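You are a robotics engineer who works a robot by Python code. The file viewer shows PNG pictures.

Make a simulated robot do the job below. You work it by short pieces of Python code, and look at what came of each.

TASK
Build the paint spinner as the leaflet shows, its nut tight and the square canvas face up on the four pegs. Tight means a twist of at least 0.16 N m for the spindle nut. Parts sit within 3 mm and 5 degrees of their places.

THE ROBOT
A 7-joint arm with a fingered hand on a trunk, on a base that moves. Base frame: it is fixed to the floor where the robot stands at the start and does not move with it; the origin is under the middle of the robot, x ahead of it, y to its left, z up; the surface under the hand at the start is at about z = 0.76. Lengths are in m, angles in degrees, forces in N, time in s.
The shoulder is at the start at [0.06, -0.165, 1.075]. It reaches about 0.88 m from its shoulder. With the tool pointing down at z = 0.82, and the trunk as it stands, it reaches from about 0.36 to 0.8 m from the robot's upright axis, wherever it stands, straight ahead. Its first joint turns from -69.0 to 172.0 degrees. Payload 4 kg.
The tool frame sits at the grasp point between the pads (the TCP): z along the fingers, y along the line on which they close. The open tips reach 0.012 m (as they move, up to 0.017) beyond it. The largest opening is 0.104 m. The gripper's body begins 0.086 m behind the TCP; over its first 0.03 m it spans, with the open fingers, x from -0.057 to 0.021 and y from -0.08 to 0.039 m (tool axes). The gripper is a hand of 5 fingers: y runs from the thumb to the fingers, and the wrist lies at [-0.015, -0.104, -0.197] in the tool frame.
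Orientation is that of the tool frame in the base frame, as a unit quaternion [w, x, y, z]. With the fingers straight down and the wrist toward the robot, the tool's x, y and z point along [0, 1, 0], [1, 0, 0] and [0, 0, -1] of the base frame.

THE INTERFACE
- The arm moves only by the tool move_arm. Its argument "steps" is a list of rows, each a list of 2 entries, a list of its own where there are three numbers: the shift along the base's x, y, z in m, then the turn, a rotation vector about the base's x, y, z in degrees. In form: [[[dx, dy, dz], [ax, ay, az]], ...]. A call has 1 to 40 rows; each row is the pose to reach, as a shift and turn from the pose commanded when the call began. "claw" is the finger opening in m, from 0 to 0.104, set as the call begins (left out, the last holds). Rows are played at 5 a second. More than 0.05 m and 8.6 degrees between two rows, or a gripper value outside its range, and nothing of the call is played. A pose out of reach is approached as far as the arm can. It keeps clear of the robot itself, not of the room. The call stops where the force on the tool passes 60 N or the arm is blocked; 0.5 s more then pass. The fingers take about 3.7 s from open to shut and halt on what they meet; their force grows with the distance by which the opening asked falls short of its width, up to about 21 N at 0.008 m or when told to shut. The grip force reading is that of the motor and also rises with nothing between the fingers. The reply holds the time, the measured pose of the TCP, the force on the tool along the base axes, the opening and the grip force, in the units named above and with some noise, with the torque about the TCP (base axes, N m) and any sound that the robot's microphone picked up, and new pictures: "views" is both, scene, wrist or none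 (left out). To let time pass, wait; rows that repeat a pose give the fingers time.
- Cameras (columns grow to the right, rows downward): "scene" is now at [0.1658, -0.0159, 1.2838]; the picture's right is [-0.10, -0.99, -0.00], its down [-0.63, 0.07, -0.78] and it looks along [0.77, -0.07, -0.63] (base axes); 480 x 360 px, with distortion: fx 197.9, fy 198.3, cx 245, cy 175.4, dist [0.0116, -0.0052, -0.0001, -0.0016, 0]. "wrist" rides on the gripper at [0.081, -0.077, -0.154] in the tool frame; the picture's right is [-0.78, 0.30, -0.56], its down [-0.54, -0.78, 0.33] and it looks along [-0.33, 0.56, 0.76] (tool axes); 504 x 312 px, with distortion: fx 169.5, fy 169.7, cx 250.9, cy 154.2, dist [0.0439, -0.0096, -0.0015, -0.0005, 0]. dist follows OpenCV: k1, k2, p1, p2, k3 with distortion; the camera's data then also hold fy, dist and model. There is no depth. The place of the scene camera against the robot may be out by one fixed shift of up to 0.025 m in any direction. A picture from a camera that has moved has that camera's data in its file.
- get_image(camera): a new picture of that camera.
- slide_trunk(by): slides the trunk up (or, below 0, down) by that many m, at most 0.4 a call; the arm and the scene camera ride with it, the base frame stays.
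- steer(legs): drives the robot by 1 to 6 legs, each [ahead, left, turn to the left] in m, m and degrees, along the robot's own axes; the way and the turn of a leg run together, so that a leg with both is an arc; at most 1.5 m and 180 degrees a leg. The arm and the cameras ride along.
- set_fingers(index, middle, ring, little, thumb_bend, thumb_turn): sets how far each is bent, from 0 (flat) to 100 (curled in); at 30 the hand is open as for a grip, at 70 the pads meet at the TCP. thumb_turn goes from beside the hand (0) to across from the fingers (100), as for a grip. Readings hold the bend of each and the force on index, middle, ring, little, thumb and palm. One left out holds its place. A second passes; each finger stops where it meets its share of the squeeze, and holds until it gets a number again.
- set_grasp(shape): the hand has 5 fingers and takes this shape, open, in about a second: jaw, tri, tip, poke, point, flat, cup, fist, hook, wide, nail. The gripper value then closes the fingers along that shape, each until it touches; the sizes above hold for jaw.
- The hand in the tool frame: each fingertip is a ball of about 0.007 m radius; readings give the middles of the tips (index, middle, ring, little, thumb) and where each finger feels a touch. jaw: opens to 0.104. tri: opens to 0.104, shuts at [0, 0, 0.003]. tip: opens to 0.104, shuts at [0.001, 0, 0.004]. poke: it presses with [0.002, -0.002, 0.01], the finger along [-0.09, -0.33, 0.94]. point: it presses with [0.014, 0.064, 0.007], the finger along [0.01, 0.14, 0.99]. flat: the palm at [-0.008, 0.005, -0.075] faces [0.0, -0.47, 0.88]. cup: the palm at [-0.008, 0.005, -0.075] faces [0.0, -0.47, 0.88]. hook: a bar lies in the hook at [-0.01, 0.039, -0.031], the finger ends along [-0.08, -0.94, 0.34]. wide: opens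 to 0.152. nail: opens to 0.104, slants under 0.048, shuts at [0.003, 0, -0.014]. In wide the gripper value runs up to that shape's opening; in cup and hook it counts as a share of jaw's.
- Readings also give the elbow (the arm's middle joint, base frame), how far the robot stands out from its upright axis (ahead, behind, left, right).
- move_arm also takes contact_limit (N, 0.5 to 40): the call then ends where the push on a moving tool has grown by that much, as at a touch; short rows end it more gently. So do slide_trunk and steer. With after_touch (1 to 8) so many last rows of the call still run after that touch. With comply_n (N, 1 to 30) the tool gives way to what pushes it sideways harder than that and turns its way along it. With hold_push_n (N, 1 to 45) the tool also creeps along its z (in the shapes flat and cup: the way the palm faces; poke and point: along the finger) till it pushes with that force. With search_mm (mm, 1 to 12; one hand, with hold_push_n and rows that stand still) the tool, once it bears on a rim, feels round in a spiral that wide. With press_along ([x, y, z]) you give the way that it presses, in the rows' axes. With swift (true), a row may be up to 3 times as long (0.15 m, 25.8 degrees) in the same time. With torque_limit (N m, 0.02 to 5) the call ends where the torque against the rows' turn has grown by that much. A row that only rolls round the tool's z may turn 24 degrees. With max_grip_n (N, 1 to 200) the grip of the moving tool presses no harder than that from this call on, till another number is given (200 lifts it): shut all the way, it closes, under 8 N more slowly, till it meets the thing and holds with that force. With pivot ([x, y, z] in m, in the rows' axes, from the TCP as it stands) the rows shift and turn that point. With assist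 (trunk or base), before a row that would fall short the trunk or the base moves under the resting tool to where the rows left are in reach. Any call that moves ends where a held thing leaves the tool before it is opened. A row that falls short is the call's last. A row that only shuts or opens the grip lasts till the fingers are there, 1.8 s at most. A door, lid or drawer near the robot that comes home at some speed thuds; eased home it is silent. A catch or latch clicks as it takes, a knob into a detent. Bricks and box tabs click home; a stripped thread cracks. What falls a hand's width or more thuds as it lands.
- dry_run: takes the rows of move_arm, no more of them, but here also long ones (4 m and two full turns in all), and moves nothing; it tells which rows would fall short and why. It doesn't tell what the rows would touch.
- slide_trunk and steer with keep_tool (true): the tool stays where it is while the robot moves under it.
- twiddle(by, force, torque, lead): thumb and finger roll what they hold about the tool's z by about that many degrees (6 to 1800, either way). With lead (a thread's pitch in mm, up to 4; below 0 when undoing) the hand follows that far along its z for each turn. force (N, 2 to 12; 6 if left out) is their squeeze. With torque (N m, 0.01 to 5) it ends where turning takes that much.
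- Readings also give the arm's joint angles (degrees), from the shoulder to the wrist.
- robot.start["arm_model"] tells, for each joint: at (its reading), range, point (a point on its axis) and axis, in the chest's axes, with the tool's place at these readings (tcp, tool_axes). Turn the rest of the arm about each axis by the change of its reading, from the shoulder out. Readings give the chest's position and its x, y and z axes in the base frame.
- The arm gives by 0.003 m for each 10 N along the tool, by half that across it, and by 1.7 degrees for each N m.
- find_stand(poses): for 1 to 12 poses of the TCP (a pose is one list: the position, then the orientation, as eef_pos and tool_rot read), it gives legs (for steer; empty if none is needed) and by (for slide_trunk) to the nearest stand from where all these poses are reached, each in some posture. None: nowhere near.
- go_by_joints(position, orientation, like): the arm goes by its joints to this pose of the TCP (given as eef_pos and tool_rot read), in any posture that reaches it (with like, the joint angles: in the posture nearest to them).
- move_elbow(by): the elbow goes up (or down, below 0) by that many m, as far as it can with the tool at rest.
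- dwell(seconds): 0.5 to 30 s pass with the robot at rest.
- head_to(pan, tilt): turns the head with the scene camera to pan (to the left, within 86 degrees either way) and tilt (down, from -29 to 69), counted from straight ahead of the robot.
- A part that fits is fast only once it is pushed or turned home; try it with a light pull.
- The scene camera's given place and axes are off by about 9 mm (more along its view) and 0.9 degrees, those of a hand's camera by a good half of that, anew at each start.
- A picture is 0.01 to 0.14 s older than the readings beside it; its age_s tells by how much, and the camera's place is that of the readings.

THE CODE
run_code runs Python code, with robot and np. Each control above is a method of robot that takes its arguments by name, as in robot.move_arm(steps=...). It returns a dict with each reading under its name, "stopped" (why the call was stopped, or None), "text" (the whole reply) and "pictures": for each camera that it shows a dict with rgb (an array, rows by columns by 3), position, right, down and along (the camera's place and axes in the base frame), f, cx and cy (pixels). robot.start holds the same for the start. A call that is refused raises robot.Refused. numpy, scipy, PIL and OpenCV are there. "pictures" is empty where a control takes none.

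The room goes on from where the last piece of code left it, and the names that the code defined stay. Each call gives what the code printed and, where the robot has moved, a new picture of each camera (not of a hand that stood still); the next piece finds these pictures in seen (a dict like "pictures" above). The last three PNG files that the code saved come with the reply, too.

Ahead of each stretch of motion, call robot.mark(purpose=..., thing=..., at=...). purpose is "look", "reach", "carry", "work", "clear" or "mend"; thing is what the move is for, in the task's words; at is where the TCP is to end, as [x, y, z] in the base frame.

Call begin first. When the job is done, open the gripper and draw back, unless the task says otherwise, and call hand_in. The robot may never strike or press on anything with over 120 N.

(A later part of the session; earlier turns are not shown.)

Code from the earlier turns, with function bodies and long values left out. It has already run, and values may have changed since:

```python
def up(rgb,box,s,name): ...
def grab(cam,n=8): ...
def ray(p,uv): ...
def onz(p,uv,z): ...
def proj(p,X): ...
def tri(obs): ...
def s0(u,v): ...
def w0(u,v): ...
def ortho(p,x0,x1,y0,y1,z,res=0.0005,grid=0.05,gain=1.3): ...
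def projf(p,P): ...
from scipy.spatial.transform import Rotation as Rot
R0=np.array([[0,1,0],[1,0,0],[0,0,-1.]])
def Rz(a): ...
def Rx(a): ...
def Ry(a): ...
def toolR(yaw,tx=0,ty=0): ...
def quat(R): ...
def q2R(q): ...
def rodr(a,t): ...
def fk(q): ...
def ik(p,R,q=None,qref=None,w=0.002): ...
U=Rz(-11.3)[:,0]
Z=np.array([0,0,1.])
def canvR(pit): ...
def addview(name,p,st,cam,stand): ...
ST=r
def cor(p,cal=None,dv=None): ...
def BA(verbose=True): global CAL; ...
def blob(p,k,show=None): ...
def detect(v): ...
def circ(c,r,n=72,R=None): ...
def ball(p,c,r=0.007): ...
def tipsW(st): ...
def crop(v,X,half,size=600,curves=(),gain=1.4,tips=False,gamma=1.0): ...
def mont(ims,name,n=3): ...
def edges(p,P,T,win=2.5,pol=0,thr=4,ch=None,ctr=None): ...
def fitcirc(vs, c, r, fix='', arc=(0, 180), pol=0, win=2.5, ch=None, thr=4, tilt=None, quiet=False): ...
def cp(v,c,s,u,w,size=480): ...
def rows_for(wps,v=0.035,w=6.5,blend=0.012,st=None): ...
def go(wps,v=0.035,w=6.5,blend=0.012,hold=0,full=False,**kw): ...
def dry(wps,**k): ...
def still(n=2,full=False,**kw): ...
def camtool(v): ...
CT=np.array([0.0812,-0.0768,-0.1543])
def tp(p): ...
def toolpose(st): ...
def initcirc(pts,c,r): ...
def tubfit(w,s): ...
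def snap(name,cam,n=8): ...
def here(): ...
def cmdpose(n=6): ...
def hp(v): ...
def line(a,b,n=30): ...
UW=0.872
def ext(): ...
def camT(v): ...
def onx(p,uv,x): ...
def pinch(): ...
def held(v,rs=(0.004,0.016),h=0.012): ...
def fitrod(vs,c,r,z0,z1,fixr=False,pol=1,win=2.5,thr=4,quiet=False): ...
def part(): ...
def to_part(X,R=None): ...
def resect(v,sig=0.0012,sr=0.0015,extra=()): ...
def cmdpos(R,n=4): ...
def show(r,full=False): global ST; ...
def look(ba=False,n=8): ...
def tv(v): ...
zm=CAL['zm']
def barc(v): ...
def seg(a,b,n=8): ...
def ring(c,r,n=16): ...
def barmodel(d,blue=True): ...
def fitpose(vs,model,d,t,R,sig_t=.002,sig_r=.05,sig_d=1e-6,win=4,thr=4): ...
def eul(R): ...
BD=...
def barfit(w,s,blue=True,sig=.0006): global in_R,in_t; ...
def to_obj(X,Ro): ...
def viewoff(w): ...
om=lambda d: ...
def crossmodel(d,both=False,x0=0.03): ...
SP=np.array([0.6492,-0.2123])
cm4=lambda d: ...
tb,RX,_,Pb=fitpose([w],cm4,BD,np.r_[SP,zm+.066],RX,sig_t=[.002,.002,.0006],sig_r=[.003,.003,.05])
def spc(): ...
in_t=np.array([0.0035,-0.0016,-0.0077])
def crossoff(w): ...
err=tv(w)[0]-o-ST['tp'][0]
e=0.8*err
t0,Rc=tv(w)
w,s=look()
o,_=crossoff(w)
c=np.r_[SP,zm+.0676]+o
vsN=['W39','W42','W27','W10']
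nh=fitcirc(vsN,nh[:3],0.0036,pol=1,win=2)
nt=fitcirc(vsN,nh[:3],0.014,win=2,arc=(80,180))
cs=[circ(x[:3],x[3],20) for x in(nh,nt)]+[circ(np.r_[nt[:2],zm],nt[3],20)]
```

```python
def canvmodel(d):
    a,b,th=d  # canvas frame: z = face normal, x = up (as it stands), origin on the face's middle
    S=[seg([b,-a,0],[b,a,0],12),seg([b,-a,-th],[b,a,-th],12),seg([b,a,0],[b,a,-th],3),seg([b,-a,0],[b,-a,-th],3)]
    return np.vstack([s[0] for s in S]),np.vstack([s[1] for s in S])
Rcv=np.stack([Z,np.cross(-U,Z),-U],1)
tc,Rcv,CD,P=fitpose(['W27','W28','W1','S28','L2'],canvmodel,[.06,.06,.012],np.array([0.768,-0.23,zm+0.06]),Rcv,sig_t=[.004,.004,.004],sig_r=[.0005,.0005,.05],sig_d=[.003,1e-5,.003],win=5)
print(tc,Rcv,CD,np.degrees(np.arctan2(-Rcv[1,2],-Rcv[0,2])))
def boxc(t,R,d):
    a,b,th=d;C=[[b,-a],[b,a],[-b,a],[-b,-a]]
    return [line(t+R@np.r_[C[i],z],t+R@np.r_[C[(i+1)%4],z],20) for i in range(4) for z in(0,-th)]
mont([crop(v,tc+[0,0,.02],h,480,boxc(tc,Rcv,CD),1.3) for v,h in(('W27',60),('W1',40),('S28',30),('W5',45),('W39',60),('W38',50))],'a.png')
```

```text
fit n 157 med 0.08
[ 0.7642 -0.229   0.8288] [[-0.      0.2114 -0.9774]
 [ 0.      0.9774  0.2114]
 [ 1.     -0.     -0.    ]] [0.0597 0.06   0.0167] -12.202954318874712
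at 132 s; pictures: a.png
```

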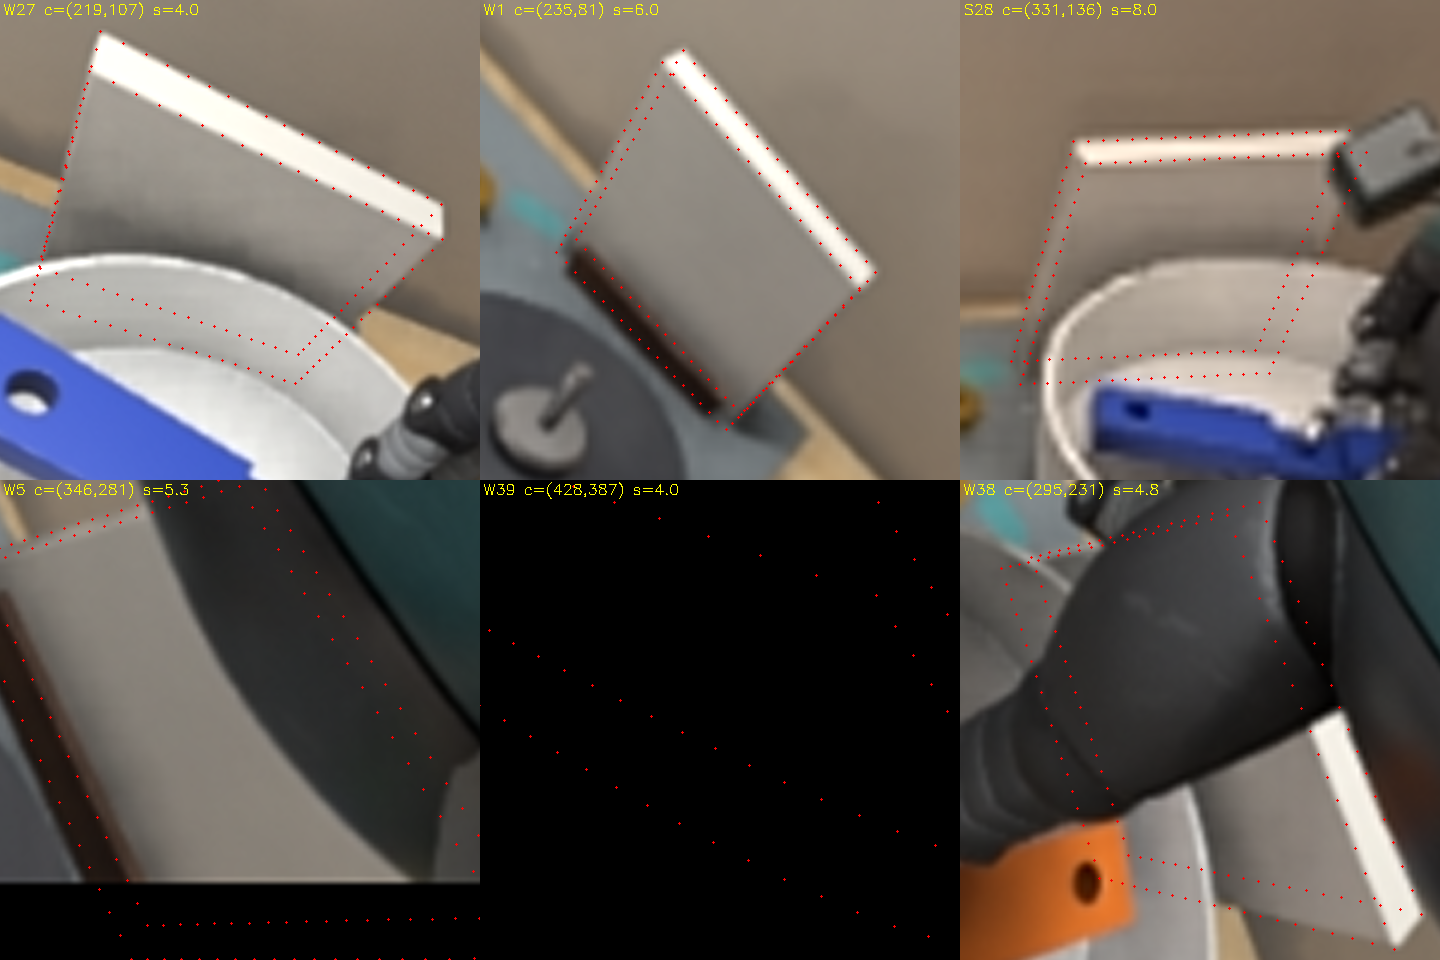

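```python
def chain(pts,n=4):
    pts=np.array(pts);return np.vstack([np.linspace(pts[i],pts[i+1],n) for i in range(len(pts)-1)])
def handmodel(shape,op):
    h=op/2+.007
    if shape=='nail':
        th=[(0.002,-h,-.015,.0085),(0.002,-h-.024,-.027,.011),(0,-.046,-.06,.015),(-.002,-.032,-.09,.021)];ix=[(0.002,h,-.0146,.007),(0.002,h+.012,-.025,.008),(0.004,.052,-.044,.009),(0.008,.028,-.078,.012)]
    else:
        th=[(0,-h,.003,.0085),(0,-h-.018,-.016,.011),(0,-.044,-.055,.015),(-.002,-.032,-.09,.021)];ix=[(0.001,h,.0035,.007),(0.002,h+.011,-.01,.008),(0.004,.047,-.036,.009),(0.008,.028,-.078,.012)]
    S=[chain(th),chain(ix),chain([(-.011,.003,-.036,.008),(-.011,.027,-.038,.009),(-.011,.03,-.078,.011)]),chain([(-.026,0,-.04,.008),(-.028,.024,-.042,.009),(-.03,.028,-.08,.011)]),chain([(-.038,-.002,-.047,.008),(-.043,.018,-.05,.009),(-.047,.02,-.085,.011)]),
       chain([(-.046,.02,-.087,.012),(-.044,-.02,-.11,.014),(-.035,-.06,-.14,.018)]),chain([(-.015,-.06,-.14,.035),(-.015,-.104,-.197,.045)])]
    return np.vstack(S)
def clear(t,R,H):
    P=t+H[:,:3]@R.T;r=H[:,3]
    rho=np.linalg.norm(P[:,:2]-SP,axis=1);Q=np.c_[rho,P[:,2]-zm];a=np.array([.097,.026]);b=np.array([.1055,.076])
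    u=np.clip((Q-a)@(b-a)/((b-a)@(b-a)),0,1);dt=np.linalg.norm(Q-a-u[:,None]*(b-a),axis=1)-r
    L=(P-tc)@Rcv+[0,0,.008];dc=np.linalg.norm(np.maximum(np.abs(L)-[.06,.06,.008],0),axis=1)-r
    return dt.min(),dc.min(),(UW-P@U-r).min()
npt=np.r_[nh[:2],zm+0.010]
for shape,pn in(('nail',np.array([.002,0,-.0148])),('tip',np.array([0.0005,0,.0035]))):
    H=handmodel(shape,.038);print(shape)
    for roll in(0,-8,-15,-25):
        print(roll,[(y,[int(round(c*1e3)) for c in clear(npt-toolR(y,0,roll)@pn,toolR(y,0,roll),H)[:2]]) for y in(-90,-70,-50,-35,-20,-10,0,10)])
```

```text
nail
0 [(-90, [-9, 3]), (-70, [-10, -9]), (-50, [-9, 3]), (-35, [-7, 1]), (-20, [0, -4]), (-10, [-6, -9]), (0, [-11, -12]), (10, [-15, -11])]
-8 [(-90, [-9, -3]), (-70, [-7, -8]), (-50, [-10, 6]), (-35, [-1, 2]), (-20, [4, -1]), (-10, [2, -5]), (0, [-4, -3]), (10, [-10, 0])]
-15 [(-90, [-8, -7]), (-70, [-8, -6]), (-50, [-2, 7]), (-35, [4, 8]), (-20, [7, 3]), (-10, [9, 1]), (0, [1, 3]), (10, [-6, 7])]
-25 [(-90, [-1, -9]), (-70, [1, -3]), (-50, [7, 12]), (-35, [10, 11]), (-20, [12, 9]), (-10, [13, 9]), (0, [5, 12]), (10, [-2, 15])]
tip
0 [(-90, [-9, 2]), (-70, [-8, -5]), (-50, [-8, 6]), (-35, [-6, 1]), (-20, [-1, -3]), (-10, [-3, -9]), (0, [-8, -11]), (10, [-14, -10])]
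-8 [(-90, [-8, -3]), (-70, [-8, -2]), (-50, [-4, 7]), (-35, [1, 5]), (-20, [4, 0]), (-10, [5, -2]), (0, [-2, 1]), (10, [-8, 4])]
-15 [(-90, [-5, -7]), (-70, [-4, 1]), (-50, [2, 9]), (-35, [7, 9]), (-20, [9, 7]), (-10, [12, 7]), (0, [4, 9]), (10, [-3, 13])]
-25 [(-90, [4, -9]), (-70, [7, 4]), (-50, [13, 15]), (-35, [16, 16]), (-20, [17, 16]), (-10, [16, 18]), (0, [9, 21]), (10, [3, 24])]
at 132 s; pictures: none, as the robot has not moved
```

```python
Rn=toolR(-33,0,-22);pn=pinch();H=handmodel('nail',.038)
ng=npt-Rn@pn;t0=ST['tp'][0]
path=[(t0+[0,0,0.05],None),(ng+[-0.015,0.04,0.115],Rn),(ng+[0,0.012,0.03],Rn)]
def pathclear(path,H,**k):
    p0,R_0=ST['tp'];return np.array([clear(p0+np.array(a),Rot.from_rotvec(b,degrees=True).as_matrix()@R_0,H) for a,b in rows_for(path,**k)]).T
c=pathclear(path,H,v=0.025);print(np.round(c*1e3))
if c[:,1:].min()>0.008:
    robot.mark(purpose="reach", thing="spindle nut", at=ng.tolist())
    go(path,v=0.025)
    w,s=look()
    n2=fitcirc([w],nh[:3],0.0039,fix='z',pol=1,win=3)
    e=tv(w)[0]-ST['tp'][0]-(n2[:3]-nh[:3]);print('true-cmd',e)
    mont([crop(w,nh[:3],80,800,[circ(n2[:3],.004,12),circ(n2[:3],.014,24)],1.8,tips=True)],'a.png')
```

```text
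[[ 49.  55.  69.  72.  64.  56.  49.  44.  41.  40.  43.  42.  46.  54.  61.  53.  42.  30.  20.  15.]
 [ 57.  60.  67.  68.  65.  57.  51.  45.  42.  41.  42.  45.  49.  55.  60.  52.  39.  29.  24.  21.]
 [130. 130. 130. 128. 125. 122. 117. 109. 101.  93.  86.  79.  73.  67.  62.  57.  51.  46.  43.  41.]]
CMD [ 0.7587 -0.1169  0.796 ] meas-cmd [-1.1 -0.4 -0.8] wrist_force: [-0.1, 0.5, -0.8] | torque: [-0.03, -0.03, -0.01] | width: 0.0361 | grip_force: 0.0 | finger forces: [0.0, 0.0, 0.0, 0.0, 0.1, 0.1] | joint angles: [78.2, 48.8, -86.2, 82.6, 40.5, -87.6, 62.5]
views 47 [1, 17] true-cmd [-1.  -0.5 -0.8]
[ 0.7609 -0.124   0.7843  0.0038] n 72 med 0.07
true-cmd [-0.0009 -0.0003 -0.0008]
at 137 s; pictures: scene, wrist, a.png
```

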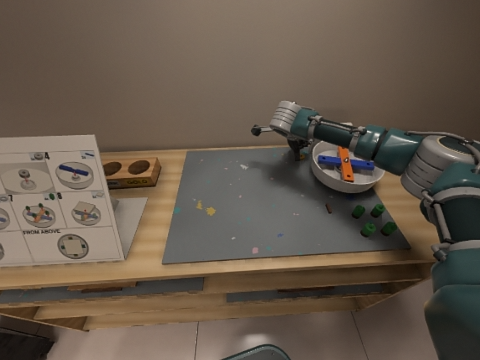

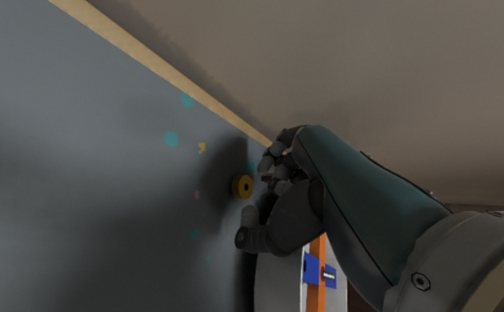

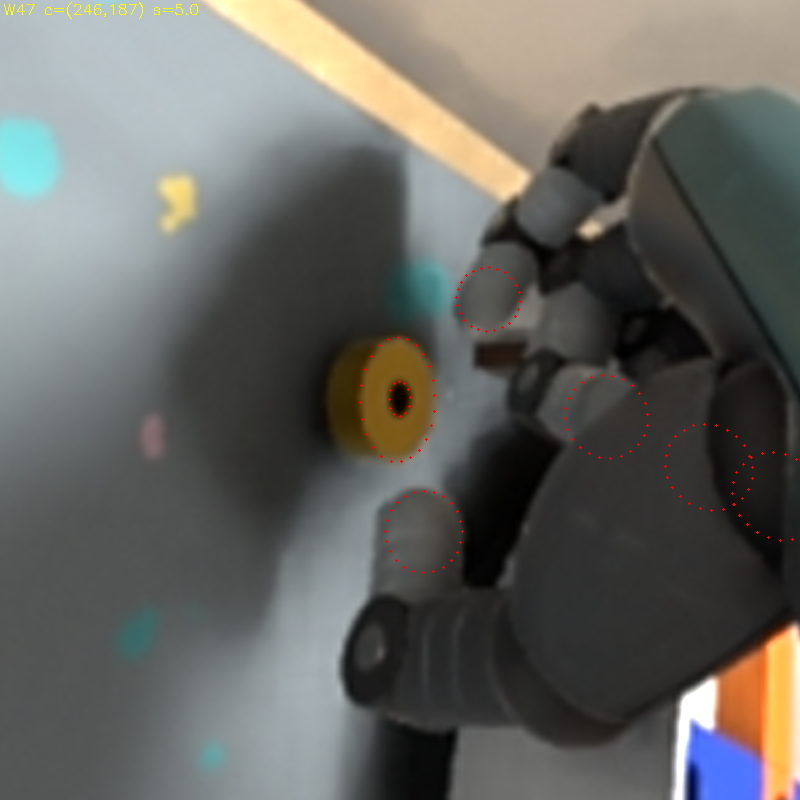

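```python
g=ng-0.6*e
go([(g+[0,0.001,0.014],Rn),(g,Rn)],v=0.005,blend=0.002,contact_limit=2)
if ST['stopped'] is None:
    still(2,claw=0.0,max_grip_n=6,full=True)
    w,s=look()
    n2=fitcirc([w],nh[:3],0.0039,fix='z',pol=1,win=3)
    t0,Rc=tv(w);in_t=Rc.T@(n2[:3]-t0);in_R=Rc.T;print(in_t,'pinch-nut top',t0+Rc@pinch()-n2[:3])
    a=crop(w,n2[:3],35,700,[circ(n2[:3],.004,12),circ(n2[:3],.014,24)],2.2,tips=True)
    robot.mark(purpose="carry", thing="spindle nut", at=[SP[0],SP[1],zm+0.075])
    go([(ST['tp'][0]+[0,0.001,0.008],None),(ST['tp'][0]+[0,0.008,0.028],None)],v=0.008,blend=0.002)
    w,s=look();t0,Rc=tv(w);c=t0+Rc@in_t
    mont([a,crop(w,c,35,700,[circ(c,.004,12),circ(c,.014,24),circ(c-[0,0,.01],.014,24)],2.2,tips=True)],'a.png')
```

```text
CMD [ 0.7588 -0.1291  0.7666] meas-cmd [-0.3  0.3 -0.5] wrist_force: [0.2, 0.4, -0.2] | torque: [0.01, 0.02, 0.02] | width: 0.0361 | grip_force: 0.0 | finger forces: [0.0, 0.0, 0.0, 0.0, 0.0, 0.1] | joint angles: [75.4, 48.5, -86.5, 79.9, 38.8, -84.5, 63.3]
CMD [ 0.7585 -0.1296  0.767 ] meas-cmd [-0.1  0.9 -0.7] wrist_force: [-0.2, 0.2, 0.0] | mean force: [0.12, 0.18, -0.17] | torque: [0.0, -0.02, 0.02] | width: 0.0216 | grip_force: 5.2 | shape: nail | bend: [72.0, 97.0, 99.0, 99.0, 50.0, 100.0] | finger forces: [4.5, 0.1, 0.0, 0.1, 4.6, 0.0] | fingertips: [[0.0026, 0.016, -0.0137], [-0.0082, -0.0034, -0.0531], [-0.0245, -0.0069, -0.0611], [-0.0368, -0.0082, -0.0654], [0.0025, -0.0197, -0.0149]] | touch: [[0.0011, 0.013, -0.0129], -, -, -, [0.0001, -0.015, -0.0144]] | joint angles: [75.4, 48.5, -86.5, 79.9, 38.7, -84.5, 63.3] | joints allow a turn about the tool's z of: [80.0, -110.0] | stands out: [0.691, 0.24, 0.24, 0.477]
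views 48 [1, 17] true-cmd [-0.   0.8 -0.6]
[ 0.7601 -0.1248  0.7843  0.004 ] n 72 med 0.09
[-0.0029 -0.0008 -0.0182] pinch-nut top [ 0.0011  0.0035 -0.0057]
CMD [ 0.7582 -0.1212  0.7947] meas-cmd [0.8 0.2 1.6] wrist_force: [0.1, 0.5, 0.3] | torque: [-0.02, 0.0, 0.04] | width: 0.021 | grip_force: 4.7 | finger forces: [5.4, 0.0, 0.1, 0.0, 5.3, 0.0] | touch: [[0.0005, 0.0128, -0.0129], -, -, -, [0.0004, -0.0149, -0.0147]] | joint angles: [77.5, 48.6, -85.1, 81.9, 39.8, -88.0, 62.0]
views 49 [1, 17] true-cmd [0.7 0.6 1.2]
at 142 s; pictures: scene, wrist, a.png
```

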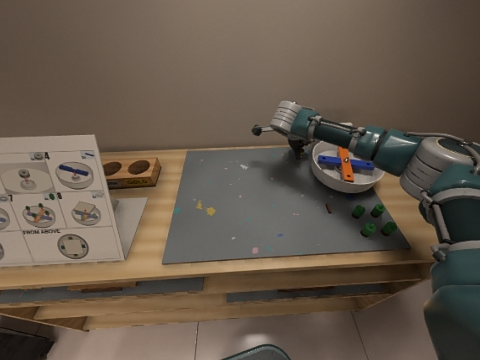

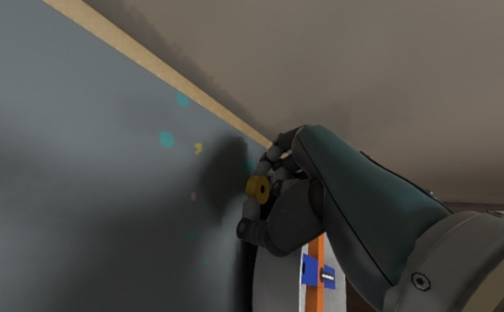

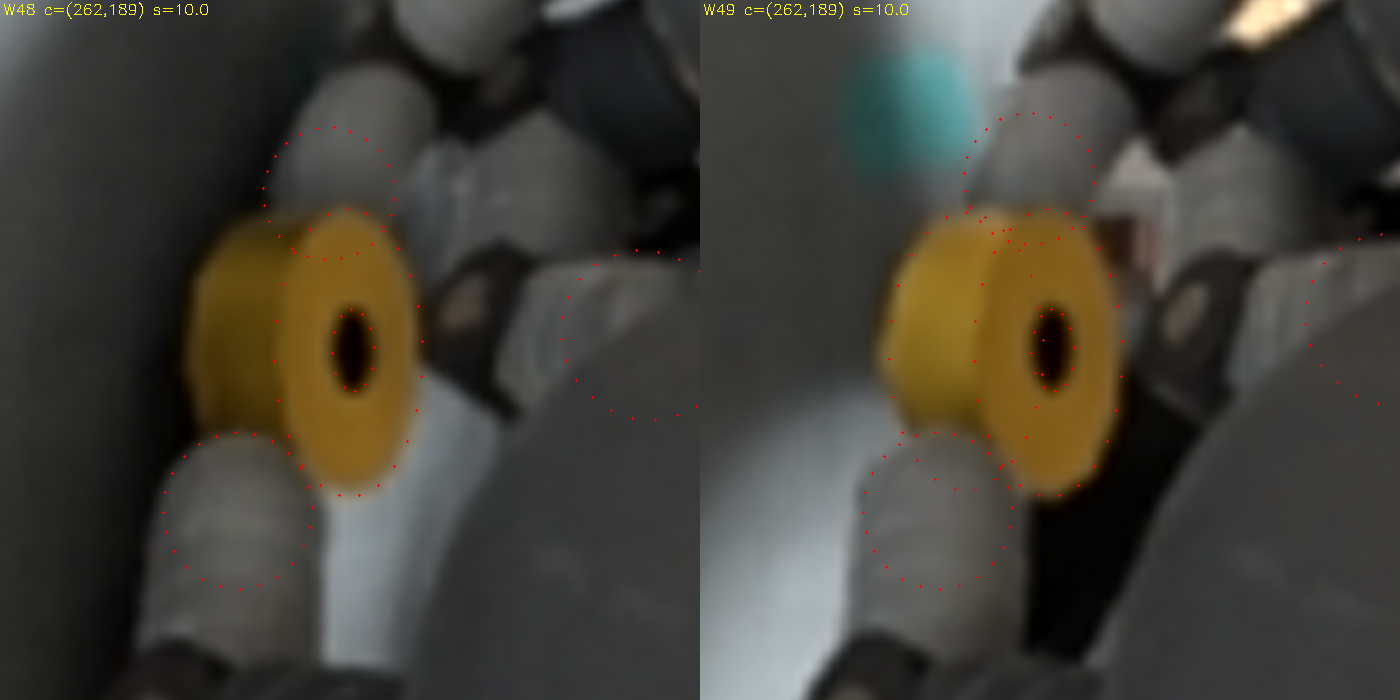

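```python
A0=95
ntop=zm+0.079+0.015
path=[to_obj([0.755,-0.09,zm+0.125],Rz(0)),to_obj([SP[0]+.01,SP[1]+.02,zm+.13],Rz(A0-10)),to_obj(np.r_[SP,ntop+0.010],Rz(A0))]
print(np.round(pathclear(path,H,v=0.02)*1e3))
turn=[to_obj(np.r_[SP,ntop],Rz(a)) for a in range(A0,-45,-20)]
print([np.round(np.array(clear(t,R,H))*1e3) for t,R in turn])
dry(path+turn,v=0.05,w=9)
go(path,v=0.02,blend=0.012)
w,s=look();o,_=crossoff(w)
def nutmodel(d):
    r,rh=d;S=[ring([0,0,0],r,36),ring([0,0,0],rh,16)]
    return np.vstack([s[0] for s in S]),np.vstack([s[1] for s in S])
t0,Rc=tv(w);print('pred',t0+Rc@in_t-np.r_[SP,zm])
t,R,d,P=fitpose([w,s],nutmodel,[.014,.004],t0+Rc@in_t,Rc@in_R,sig_t=.002,sig_r=[.05,.05,.001],sig_d=.0003,win=2);print(t-np.r_[SP,zm],R[:,2],d)
hh=fitcirc([w,s],t,0.004,pol=1,win=1.5);print(hh[:3]-np.r_[SP,zm])
tb,_,_,_=fitpose([s],cm4,BD,np.r_[SP,zm+.066],RX,sig_t=[.002,.002,.0002],sig_r=[.003,.003,.05]);print('scene cross off',tb-np.r_[SP,zm+.066])
mont([crop(w,t,35,700,[P]+spc(),1.6),crop(s,t,14,700,[P]+spc(),1.6)],'a.png')
```

```text
[[ 16.  26.  39.  45.  55.  58.  51.  44.  39.  37.  39.  41.  40.  40.  43.  46.  52.  58.  62.  63.  60.  54.]
 [ 20.  23.  30.  38.  49.  55.  53.  50.  48.  46.  46.  47.  50.  54.  59.  66.  73.  80.  85.  84.  83.  83.]
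 [ 41.  42.  44.  47.  49.  53.  58.  64.  71.  79.  87.  95. 105. 114. 124. 131. 136. 141. 147. 151. 154. 155.]]
[array([ 50.,  80., 155.]), array([ 50.,  78., 154.]), array([ 50.,  72., 149.]), array([ 50.,  60., 137.]), array([ 50.,  53., 131.]), array([ 50.,  52., 130.]), array([ 50.,  59., 137.])]
every row is in reach
fingertips at the last pose, as now bent (base frame): [[0.662, -0.226, 0.857], [0.656, -0.206, 0.901], [0.645, -0.21, 0.914], [0.637, -0.214, 0.923], [0.642, -0.194, 0.859]]
CMD [ 0.6539 -0.2137  0.8555] meas-cmd [-0.6  0.1 -0.2] wrist_force: [-0.5, 0.5, -0.6] | torque: [0.0, 0.0, -0.01] | width: 0.021 | grip_force: 5.1 | finger forces: [5.3, 0.1, 0.1, 0.0, 5.3, 0.0] | touch: [[0.0004, 0.013, -0.0128], -, -, -, [0.0005, -0.0146, -0.0136]] | joint angles: [75.4, 86.9, -78.7, 88.7, 117.3, -52.6, -78.2]
views 50 [8, 21] true-cmd [-0.9  0.1  0.1]
fit n 166 med 0.13
cross off [ 0.3 -0.3  0. ] [62.4   0.    0.29]
pred [-0.0004 -0.0002  0.1041]
fit n 89 med 0.1
[-0.      0.0001  0.1036] [ 0.0239 -0.0002  0.9997] [0.0138 0.004 ]
[ 0.6489 -0.2122  0.8733  0.004 ] n 140 med 0.1
[-0.0003  0.0001  0.1039]
fit n 143 med 0.16
scene cross off [0.0005 0.0006 0.    ]
at 147 s; pictures: scene, wrist, a.png
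```

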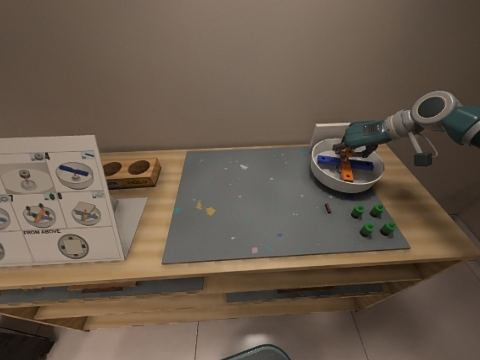

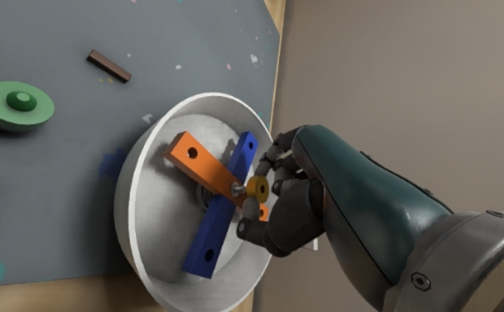

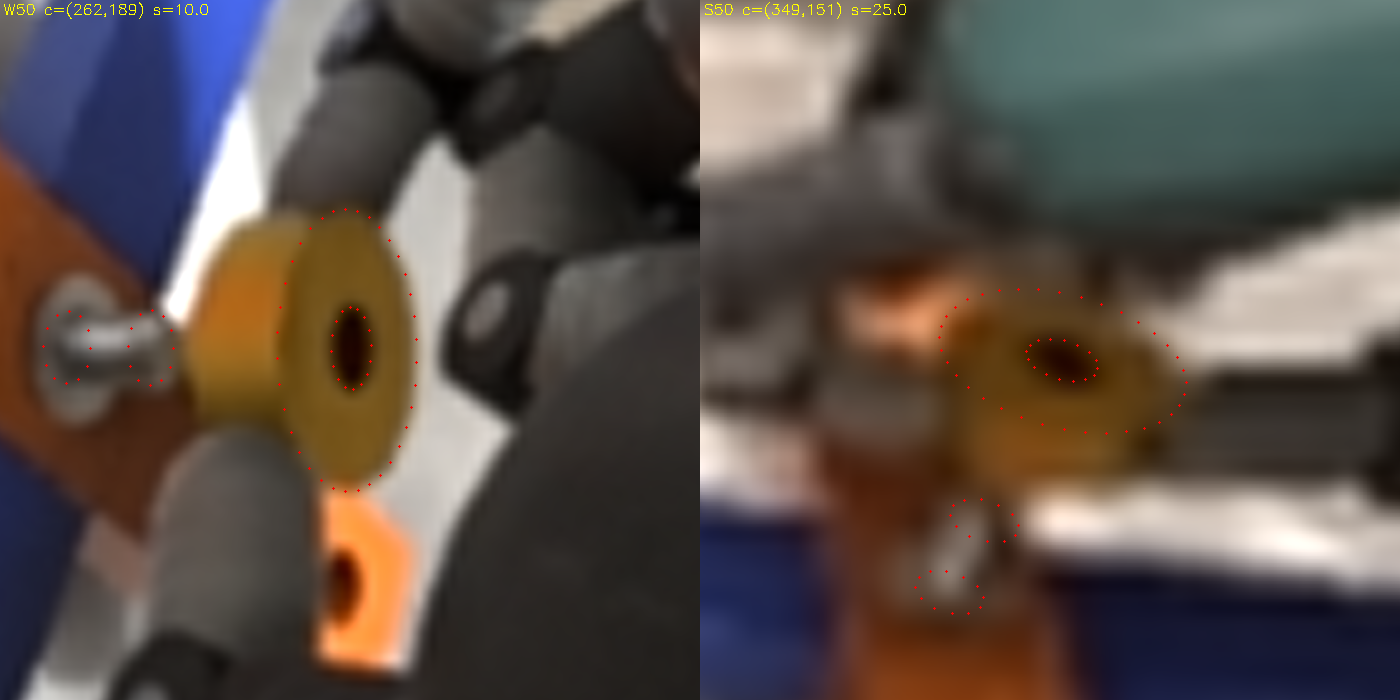

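```python
show(robot.move_arm(steps=[[[0.0006,-0.0001,-z],[0,0,0]] for z in (0.003,0.006,0.008,0.009,0.010,0.011,0.012,0.013,0.014,0.015,0.016)],contact_limit=1.5))
w,s=look();o,_=crossoff(w)
def nutfit(w,s,o,c0=None,R0_=None):
    t0,Rc=tv(w);c0=t0+Rc@in_t if c0 is None else c0;print('pred',c0-o-np.r_[SP,zm])
    t,R,d,P=fitpose([w]+([s] if s else []),nutmodel,[.0138,.004],c0,Rc@in_R if R0_ is None else R0_,sig_t=[.0006,.0006,.002],sig_r=[.05,.05,.001],win=3);print('nut',t-o-np.r_[SP,zm],R[:,2])
    mont([crop(w,t,35,700,[P]+spc(),1.6),crop(s or w,t,14 if s else 60,700,[P]+spc(),1.6)],'a.png');return t,R
t,R=nutfit(w,s,o)
```

```text
CMD [ 0.6545 -0.214   0.8395] meas-cmd [-0.3  0.7 -0.1] wrist_force: [0.2, -0.7, 0.2] | torque: [0.02, 0.0, 0.0] | width: 0.0211 | grip_force: 5.3 | finger forces: [4.7, 0.1, 0.0, 0.0, 5.1, 0.0] | touch: [[0.0012, 0.0133, -0.0113], -, -, -, [-0.0002, -0.0135, -0.0146]] | joint angles: [73.7, 86.5, -79.5, 88.3, 118.1, -50.4, -79.6]
views 51 [7, 21] true-cmd [-0.7  0.4  0.2]
fit n 158 med 0.15
cross off [ 0.4 -0.2  0. ] [62.41 -0.02  0.15]
pred [0.     0.0001 0.0882]
fit n 93 med 0.14
nut [ 0.0005 -0.      0.0877] [0.0184 0.0003 0.9998]
at 150 s; pictures: scene, wrist, a.png
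```

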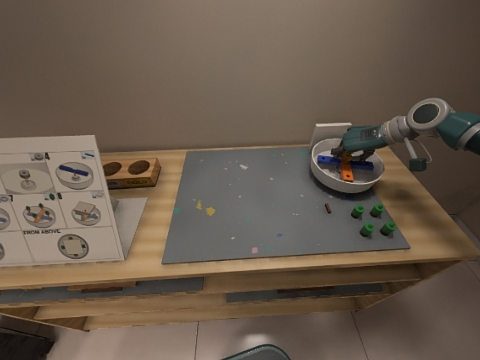

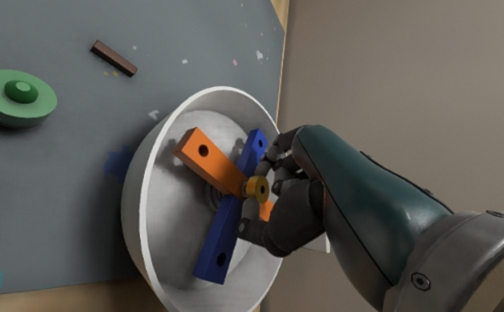

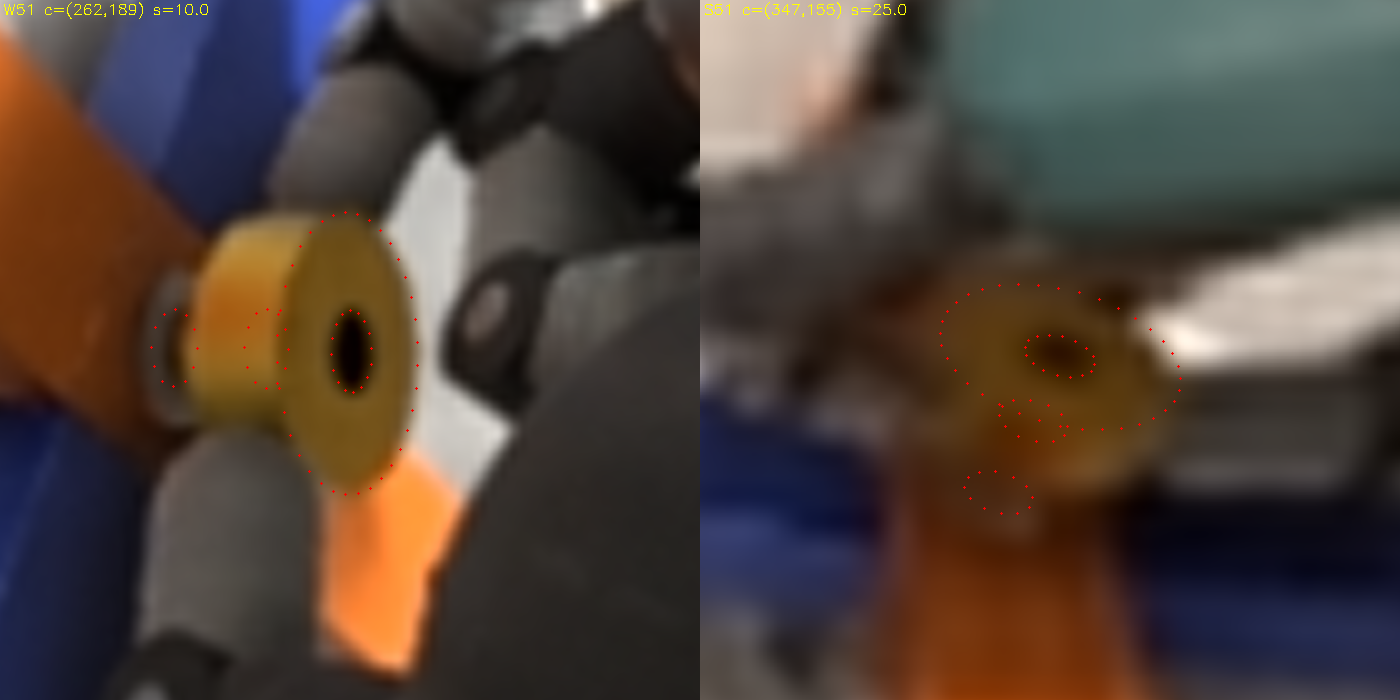

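```python
show(robot.move_arm(steps=[[[0,0,-z],[0,0,0]] for z in np.arange(0.0008,0.0065,0.0008)],contact_limit=1.5))
w,s=look();o,_=crossoff(w)
t,R=nutfit(w,s,o)
```

```text
CMD [ 0.6545 -0.2131  0.8395] meas-cmd [ 0.1  0.  -0.4] wrist_force: [-0.9, -0.5, 0.6] | torque: [-0.03, 0.03, 0.0] | width: 0.0209 | grip_force: 5.8 | finger forces: [5.9, 0.1, 0.0, 0.1, 6.2, 0.1] | touch: [[0.0009, 0.0113, -0.0115], -, -, -, [0.0009, -0.0152, -0.0138]] | joint angles: [73.7, 86.3, -79.5, 88.2, 118.1, -50.5, -79.6] | stopped in row 3: the force on the tool changed by as much as was asked; the commanded pose now lies on the row's line, as far along as the tool got
views 52 [7, 21] true-cmd [-0.3 -0.4 -0. ]
fit n 156 med 0.14
cross off [ 0.3 -0.3  0.1] [62.42 -0.03  0.16]
pred [0.0005 0.0003 0.0879]
fit n 96 med 0.13
nut [ 0.0006 -0.0001  0.0877] [ 0.0125 -0.0052  0.9999]
at 151 s; pictures: scene, wrist, a.png
```

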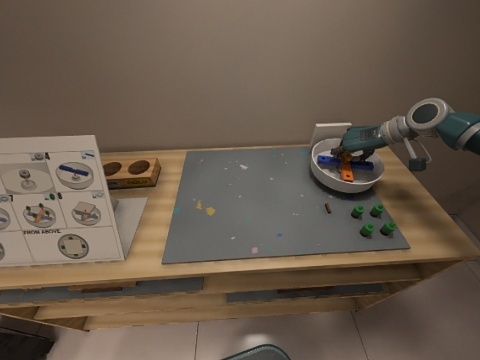

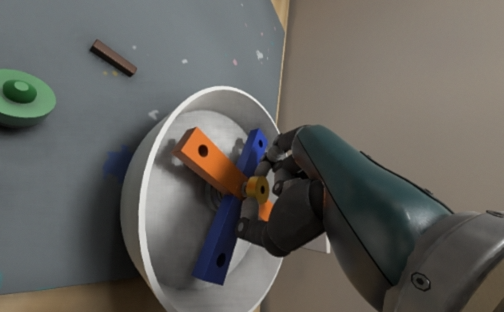

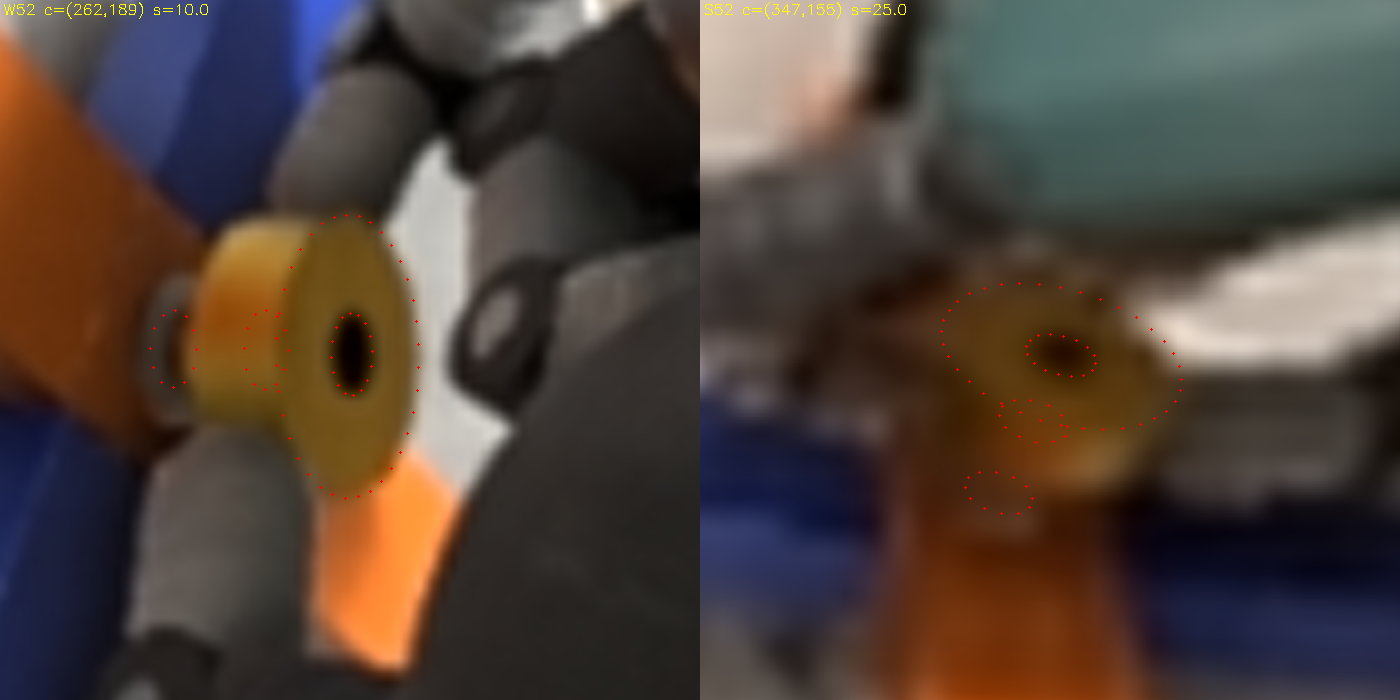

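```python
Ru=toolR(50);pn=np.array([0.0025,-0.0008,-0.0146])
NC=SP+[0.0003,0]
g=np.r_[NC,zm+0.0877-0.0052]-Ru@pn+[0.0006,0,0]
robot.mark(purpose="reach", thing="spindle nut", at=g.tolist())
still(1,claw=0.036)
go([(g,Ru)],v=0.004,w=6)
w,s=look();o,_=crossoff(w)
t,R=nutfit(w,s,o,np.r_[NC,zm+.0877]+o,np.eye(3));print('pinch-nut',tv(w)[0]+tv(w)[1]@pinch()-t)
```

```text
CMD [ 0.6547 -0.2136  0.8398] meas-cmd [ 0.5  1.  -0.3] wrist_force: [0.3, 1.0, 0.3] | mean force: [-0.2, -0.21, 0.24] | torque: [0.01, -0.02, 0.01] | width: 0.0362 | grip_force: 0.0 | finger forces: [0.0, 0.0, 0.0, 0.1, 0.1, 0.1] | joint angles: [73.7, 86.4, -79.5, 88.2, 118.1, -50.4, -79.6]
CMD [ 0.6526 -0.2135  0.8371] meas-cmd [-1.5  1.2 -0.3] wrist_force: [1.3, 0.3, 0.5] | torque: [0.03, 0.0, 0.03] | width: 0.0362 | grip_force: 0.2 | finger forces: [0.0, 0.0, 0.0, 0.0, 0.1, 0.0] | joint angles: [76.2, 78.1, -78.4, 74.1, 119.2, -67.3, -61.4]
views 53 [10, 21] true-cmd [-1.1  0.4 -0.4]
fit n 129 med 0.19
cross off [ 0.4  0.  -0.1] [62.36 -0.06  0.24]
pred [0.0003 0.     0.0877]
fit n 83 med 0.16
nut [-0.     -0.0003  0.0879] [0.0283 0.0045 0.9996]
pinch-nut [-0.0002  0.0004 -0.0061]
at 154 s; pictures: scene, wrist, a.png
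```

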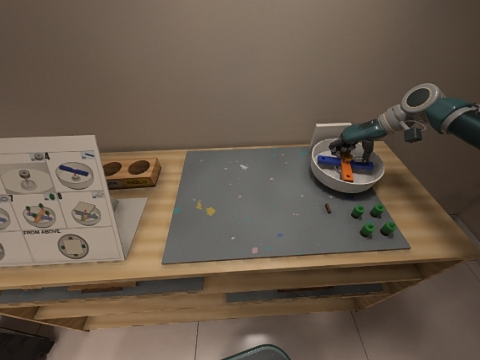

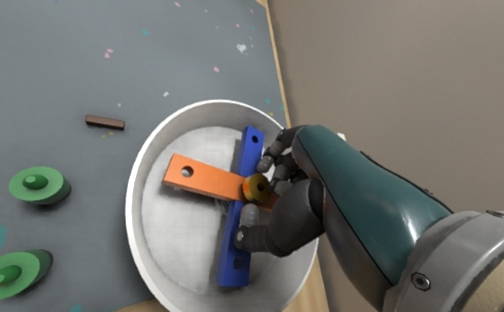

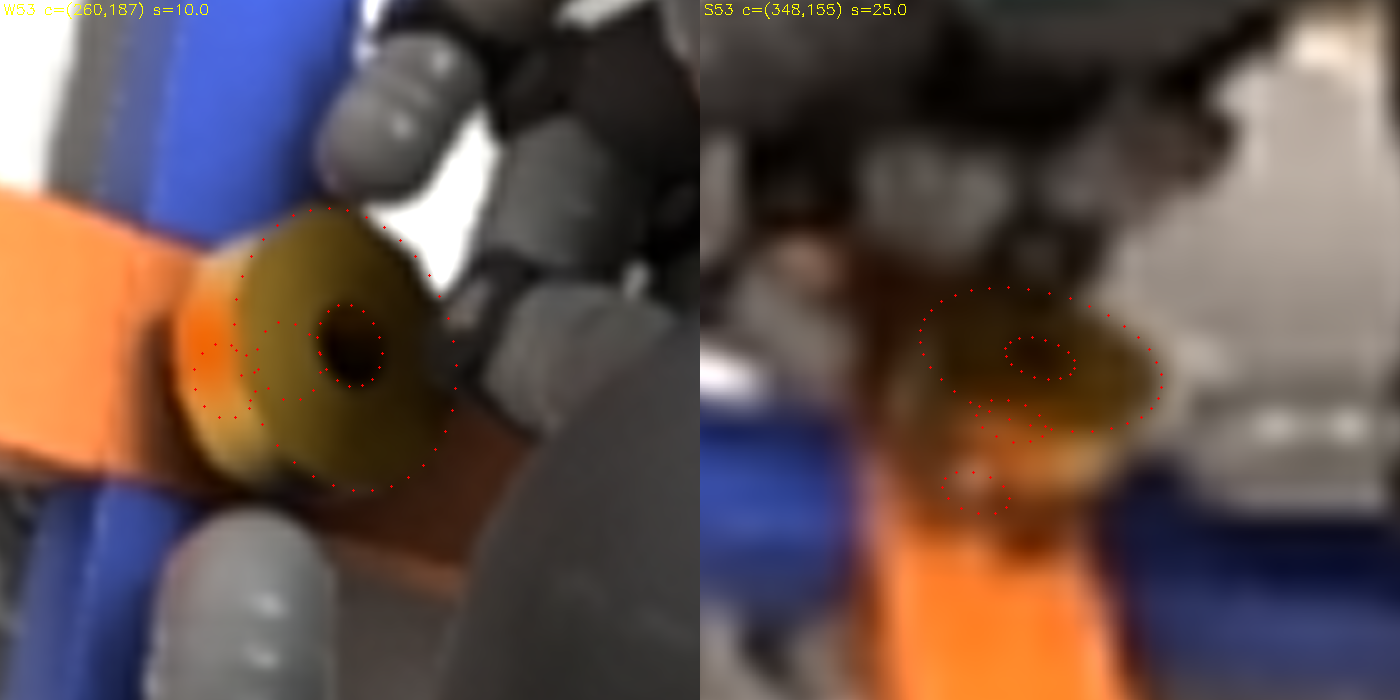

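```python
robot.mark(purpose="work", thing="spindle nut", at=(ST['tp'][0]-[0,0,0.005]).tolist())
r=robot.twiddle(by=360,force=6,torque=0.12,lead=1.25);show(r,True);print(r['time_s'])
w,s=look();o,RX=crossoff(w)
t,R=nutfit(w,s,o,np.r_[NC,zm+.0867]+o,np.eye(3));print('pinch-nut',tv(w)[0]+tv(w)[1]@pinch()-t)
```

```text
CMD [ 0.6545 -0.2127  0.8397] meas-cmd [ 1.5  0.1 -0.3] wrist_force: [0.1, 0.0, -0.1] | torque: [0.03, 0.01, 0.05] | width: 0.043 | grip_force: 0.0 | shape: nail | bend: [62.0, 93.0, 95.0, 96.0, 40.0, 100.0] | finger forces: [0.1, 0.0, 0.1, 0.0, 0.0, 0.0] | fingertips: [[0.001, 0.0289, -0.0137], [-0.0092, -0.0029, -0.0469], [-0.0249, -0.0074, -0.056], [-0.0359, -0.0089, -0.0627], [0.0008, -0.0296, -0.0147]] | joint angles: [69.3, 69.5, -63.9, 61.6, 116.7, -86.0, -80.6] | stands out: [0.592, 0.24, 0.24, 0.613] | fingers rolled: 357.0 | strokes: 14 | stopped: it turns too hard, or the strokes slip, at about 0.04 N m
230.3
views 54 [12, 21] true-cmd [ 0.5 -0.4  0.1]
fit n 139 med 0.15
cross off [ 0.9 -0.2  0.3] [62.42 -0.03  0.23]
pred [0.0003 0.     0.0867]
fit n 86 med 0.13
nut [0.0004 0.0001 0.0854] [ 0.0306 -0.0197  0.9993]
pinch-nut [ 0.0037 -0.0007 -0.0011]
at 230 s; pictures: scene, wrist, a.png
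```

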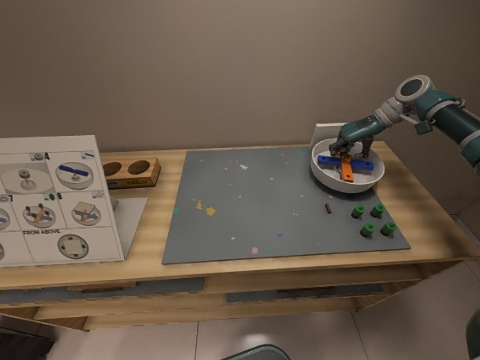

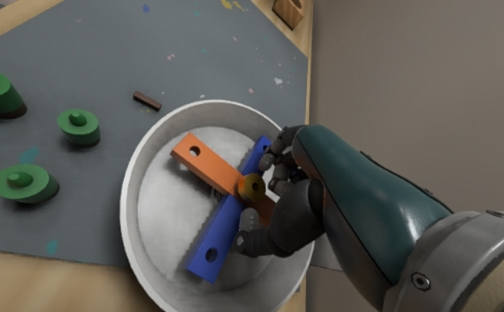

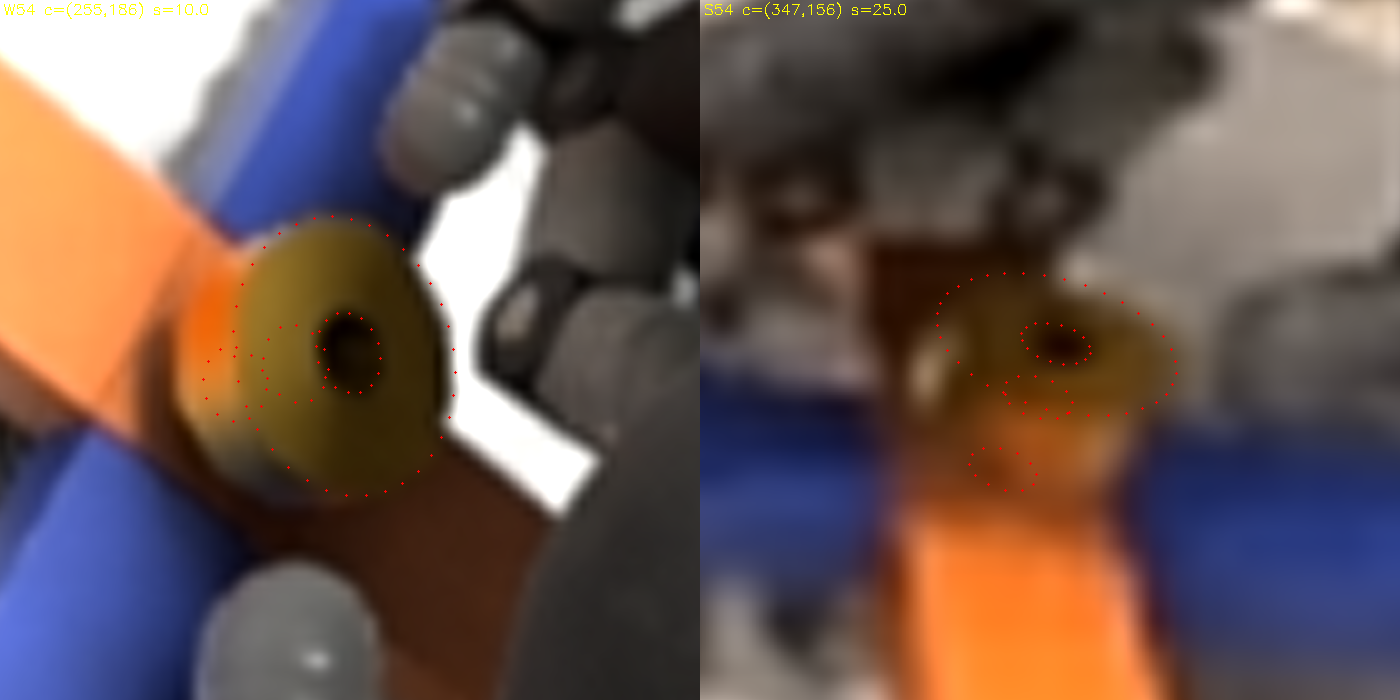

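```python
def nuth(w,z0):
    tb,R,_,Pb=fitpose([w],cm4,BD,np.r_[SP,zm+.066],RX,sig_t=[.002,.002,.0006],sig_r=[.003,.003,.05])
    a=fitcirc([w],tb+[0,0,z0-.066],0.004,fix='z',pol=1,win=2,thr=2,quiet=True)
    p=cor(w);d=a[:3]-p['position'];k=((tb-p['position'])[:2]@d[:2])/(d[:2]@d[:2]);X=p['position']+k*d
    print(w,'nut top above bars',round((X[2]-tb[2])*1e3,2),'side',np.round((X-tb)[:2]*1e3,2),'cross yaw',eul(R)[0]);return X[2]-tb[2]
for v,z in(('W52',.0877),('W53',.0877),('W54',.0855)): nuth(v,z)
print(eul(ST['tp'][1]@R0.T))
def nutpose(yaw,h,pn=pn): 
    R=toolR(yaw);return (np.r_[NC,zm+.066+h]-R@pn,R)
dry([nutpose(y,0.013) for y in range(85,-120,-20)],w=8)
print([(y,np.round(np.array(clear(*nutpose(y,.011),H))*1e3)) for y in range(85,-120,-20)])
print([(y,np.round((nutpose(y,.011)[0]+toolR(y)@CT)@Rz(-11.3),3)) for y in(-50,-70,-90,-110)])
```

```text
fit n 157 med 0.15
W52 nut top above bars 22.17 side [ 0.   -0.11] cross yaw 62.43
fit n 129 med 0.18
W53 nut top above bars 22.02 side [ 0.   -0.23] cross yaw 62.36
fit n 139 med 0.15
W54 nut top above bars 20.13 side [ 0.08 -0.2 ] cross yaw 62.43
[70.23  0.23  0.13]
would fall short: row 28, 29 (row 28: joint 6, 7 at its end (1 is at the shoulder); short by 0.002 m and 17.0 degrees; another posture of the arm reaches the last pose; with assist the robot looks for a place from which the rows are in reach)
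fingertips at the last pose, as now bent (base frame): [[0.635, -0.239, 0.848], [0.64, -0.206, 0.881], [0.627, -0.195, 0.89], [0.618, -0.189, 0.896], [0.661, -0.185, 0.849]]
[(85, array([ 47.,  62., 120.])), (65, array([ 47.,  56., 129.])), (45, array([ 47.,  56., 130.])), (25, array([ 47.,  62., 136.])), (5, array([ 47.,  57., 134.])), (-15, array([ 47.,  54., 132.])), (-35, array([ 47.,  57., 136.])), (-55, array([ 47.,  67., 145.])), (-75, array([ 47.,  81., 160.])), (-95, array([ 47.,  96., 173.])), (-115, array([ 47.,  93., 141.]))]
[(-50, array([0.668, 0.028, 0.986])), (-70, array([0.706, 0.025, 0.986])), (-90, array([0.741, 0.009, 0.986])), (-110, array([ 0.768, -0.018,  0.986]))]
at 230 s; pictures: scene, wrist
```

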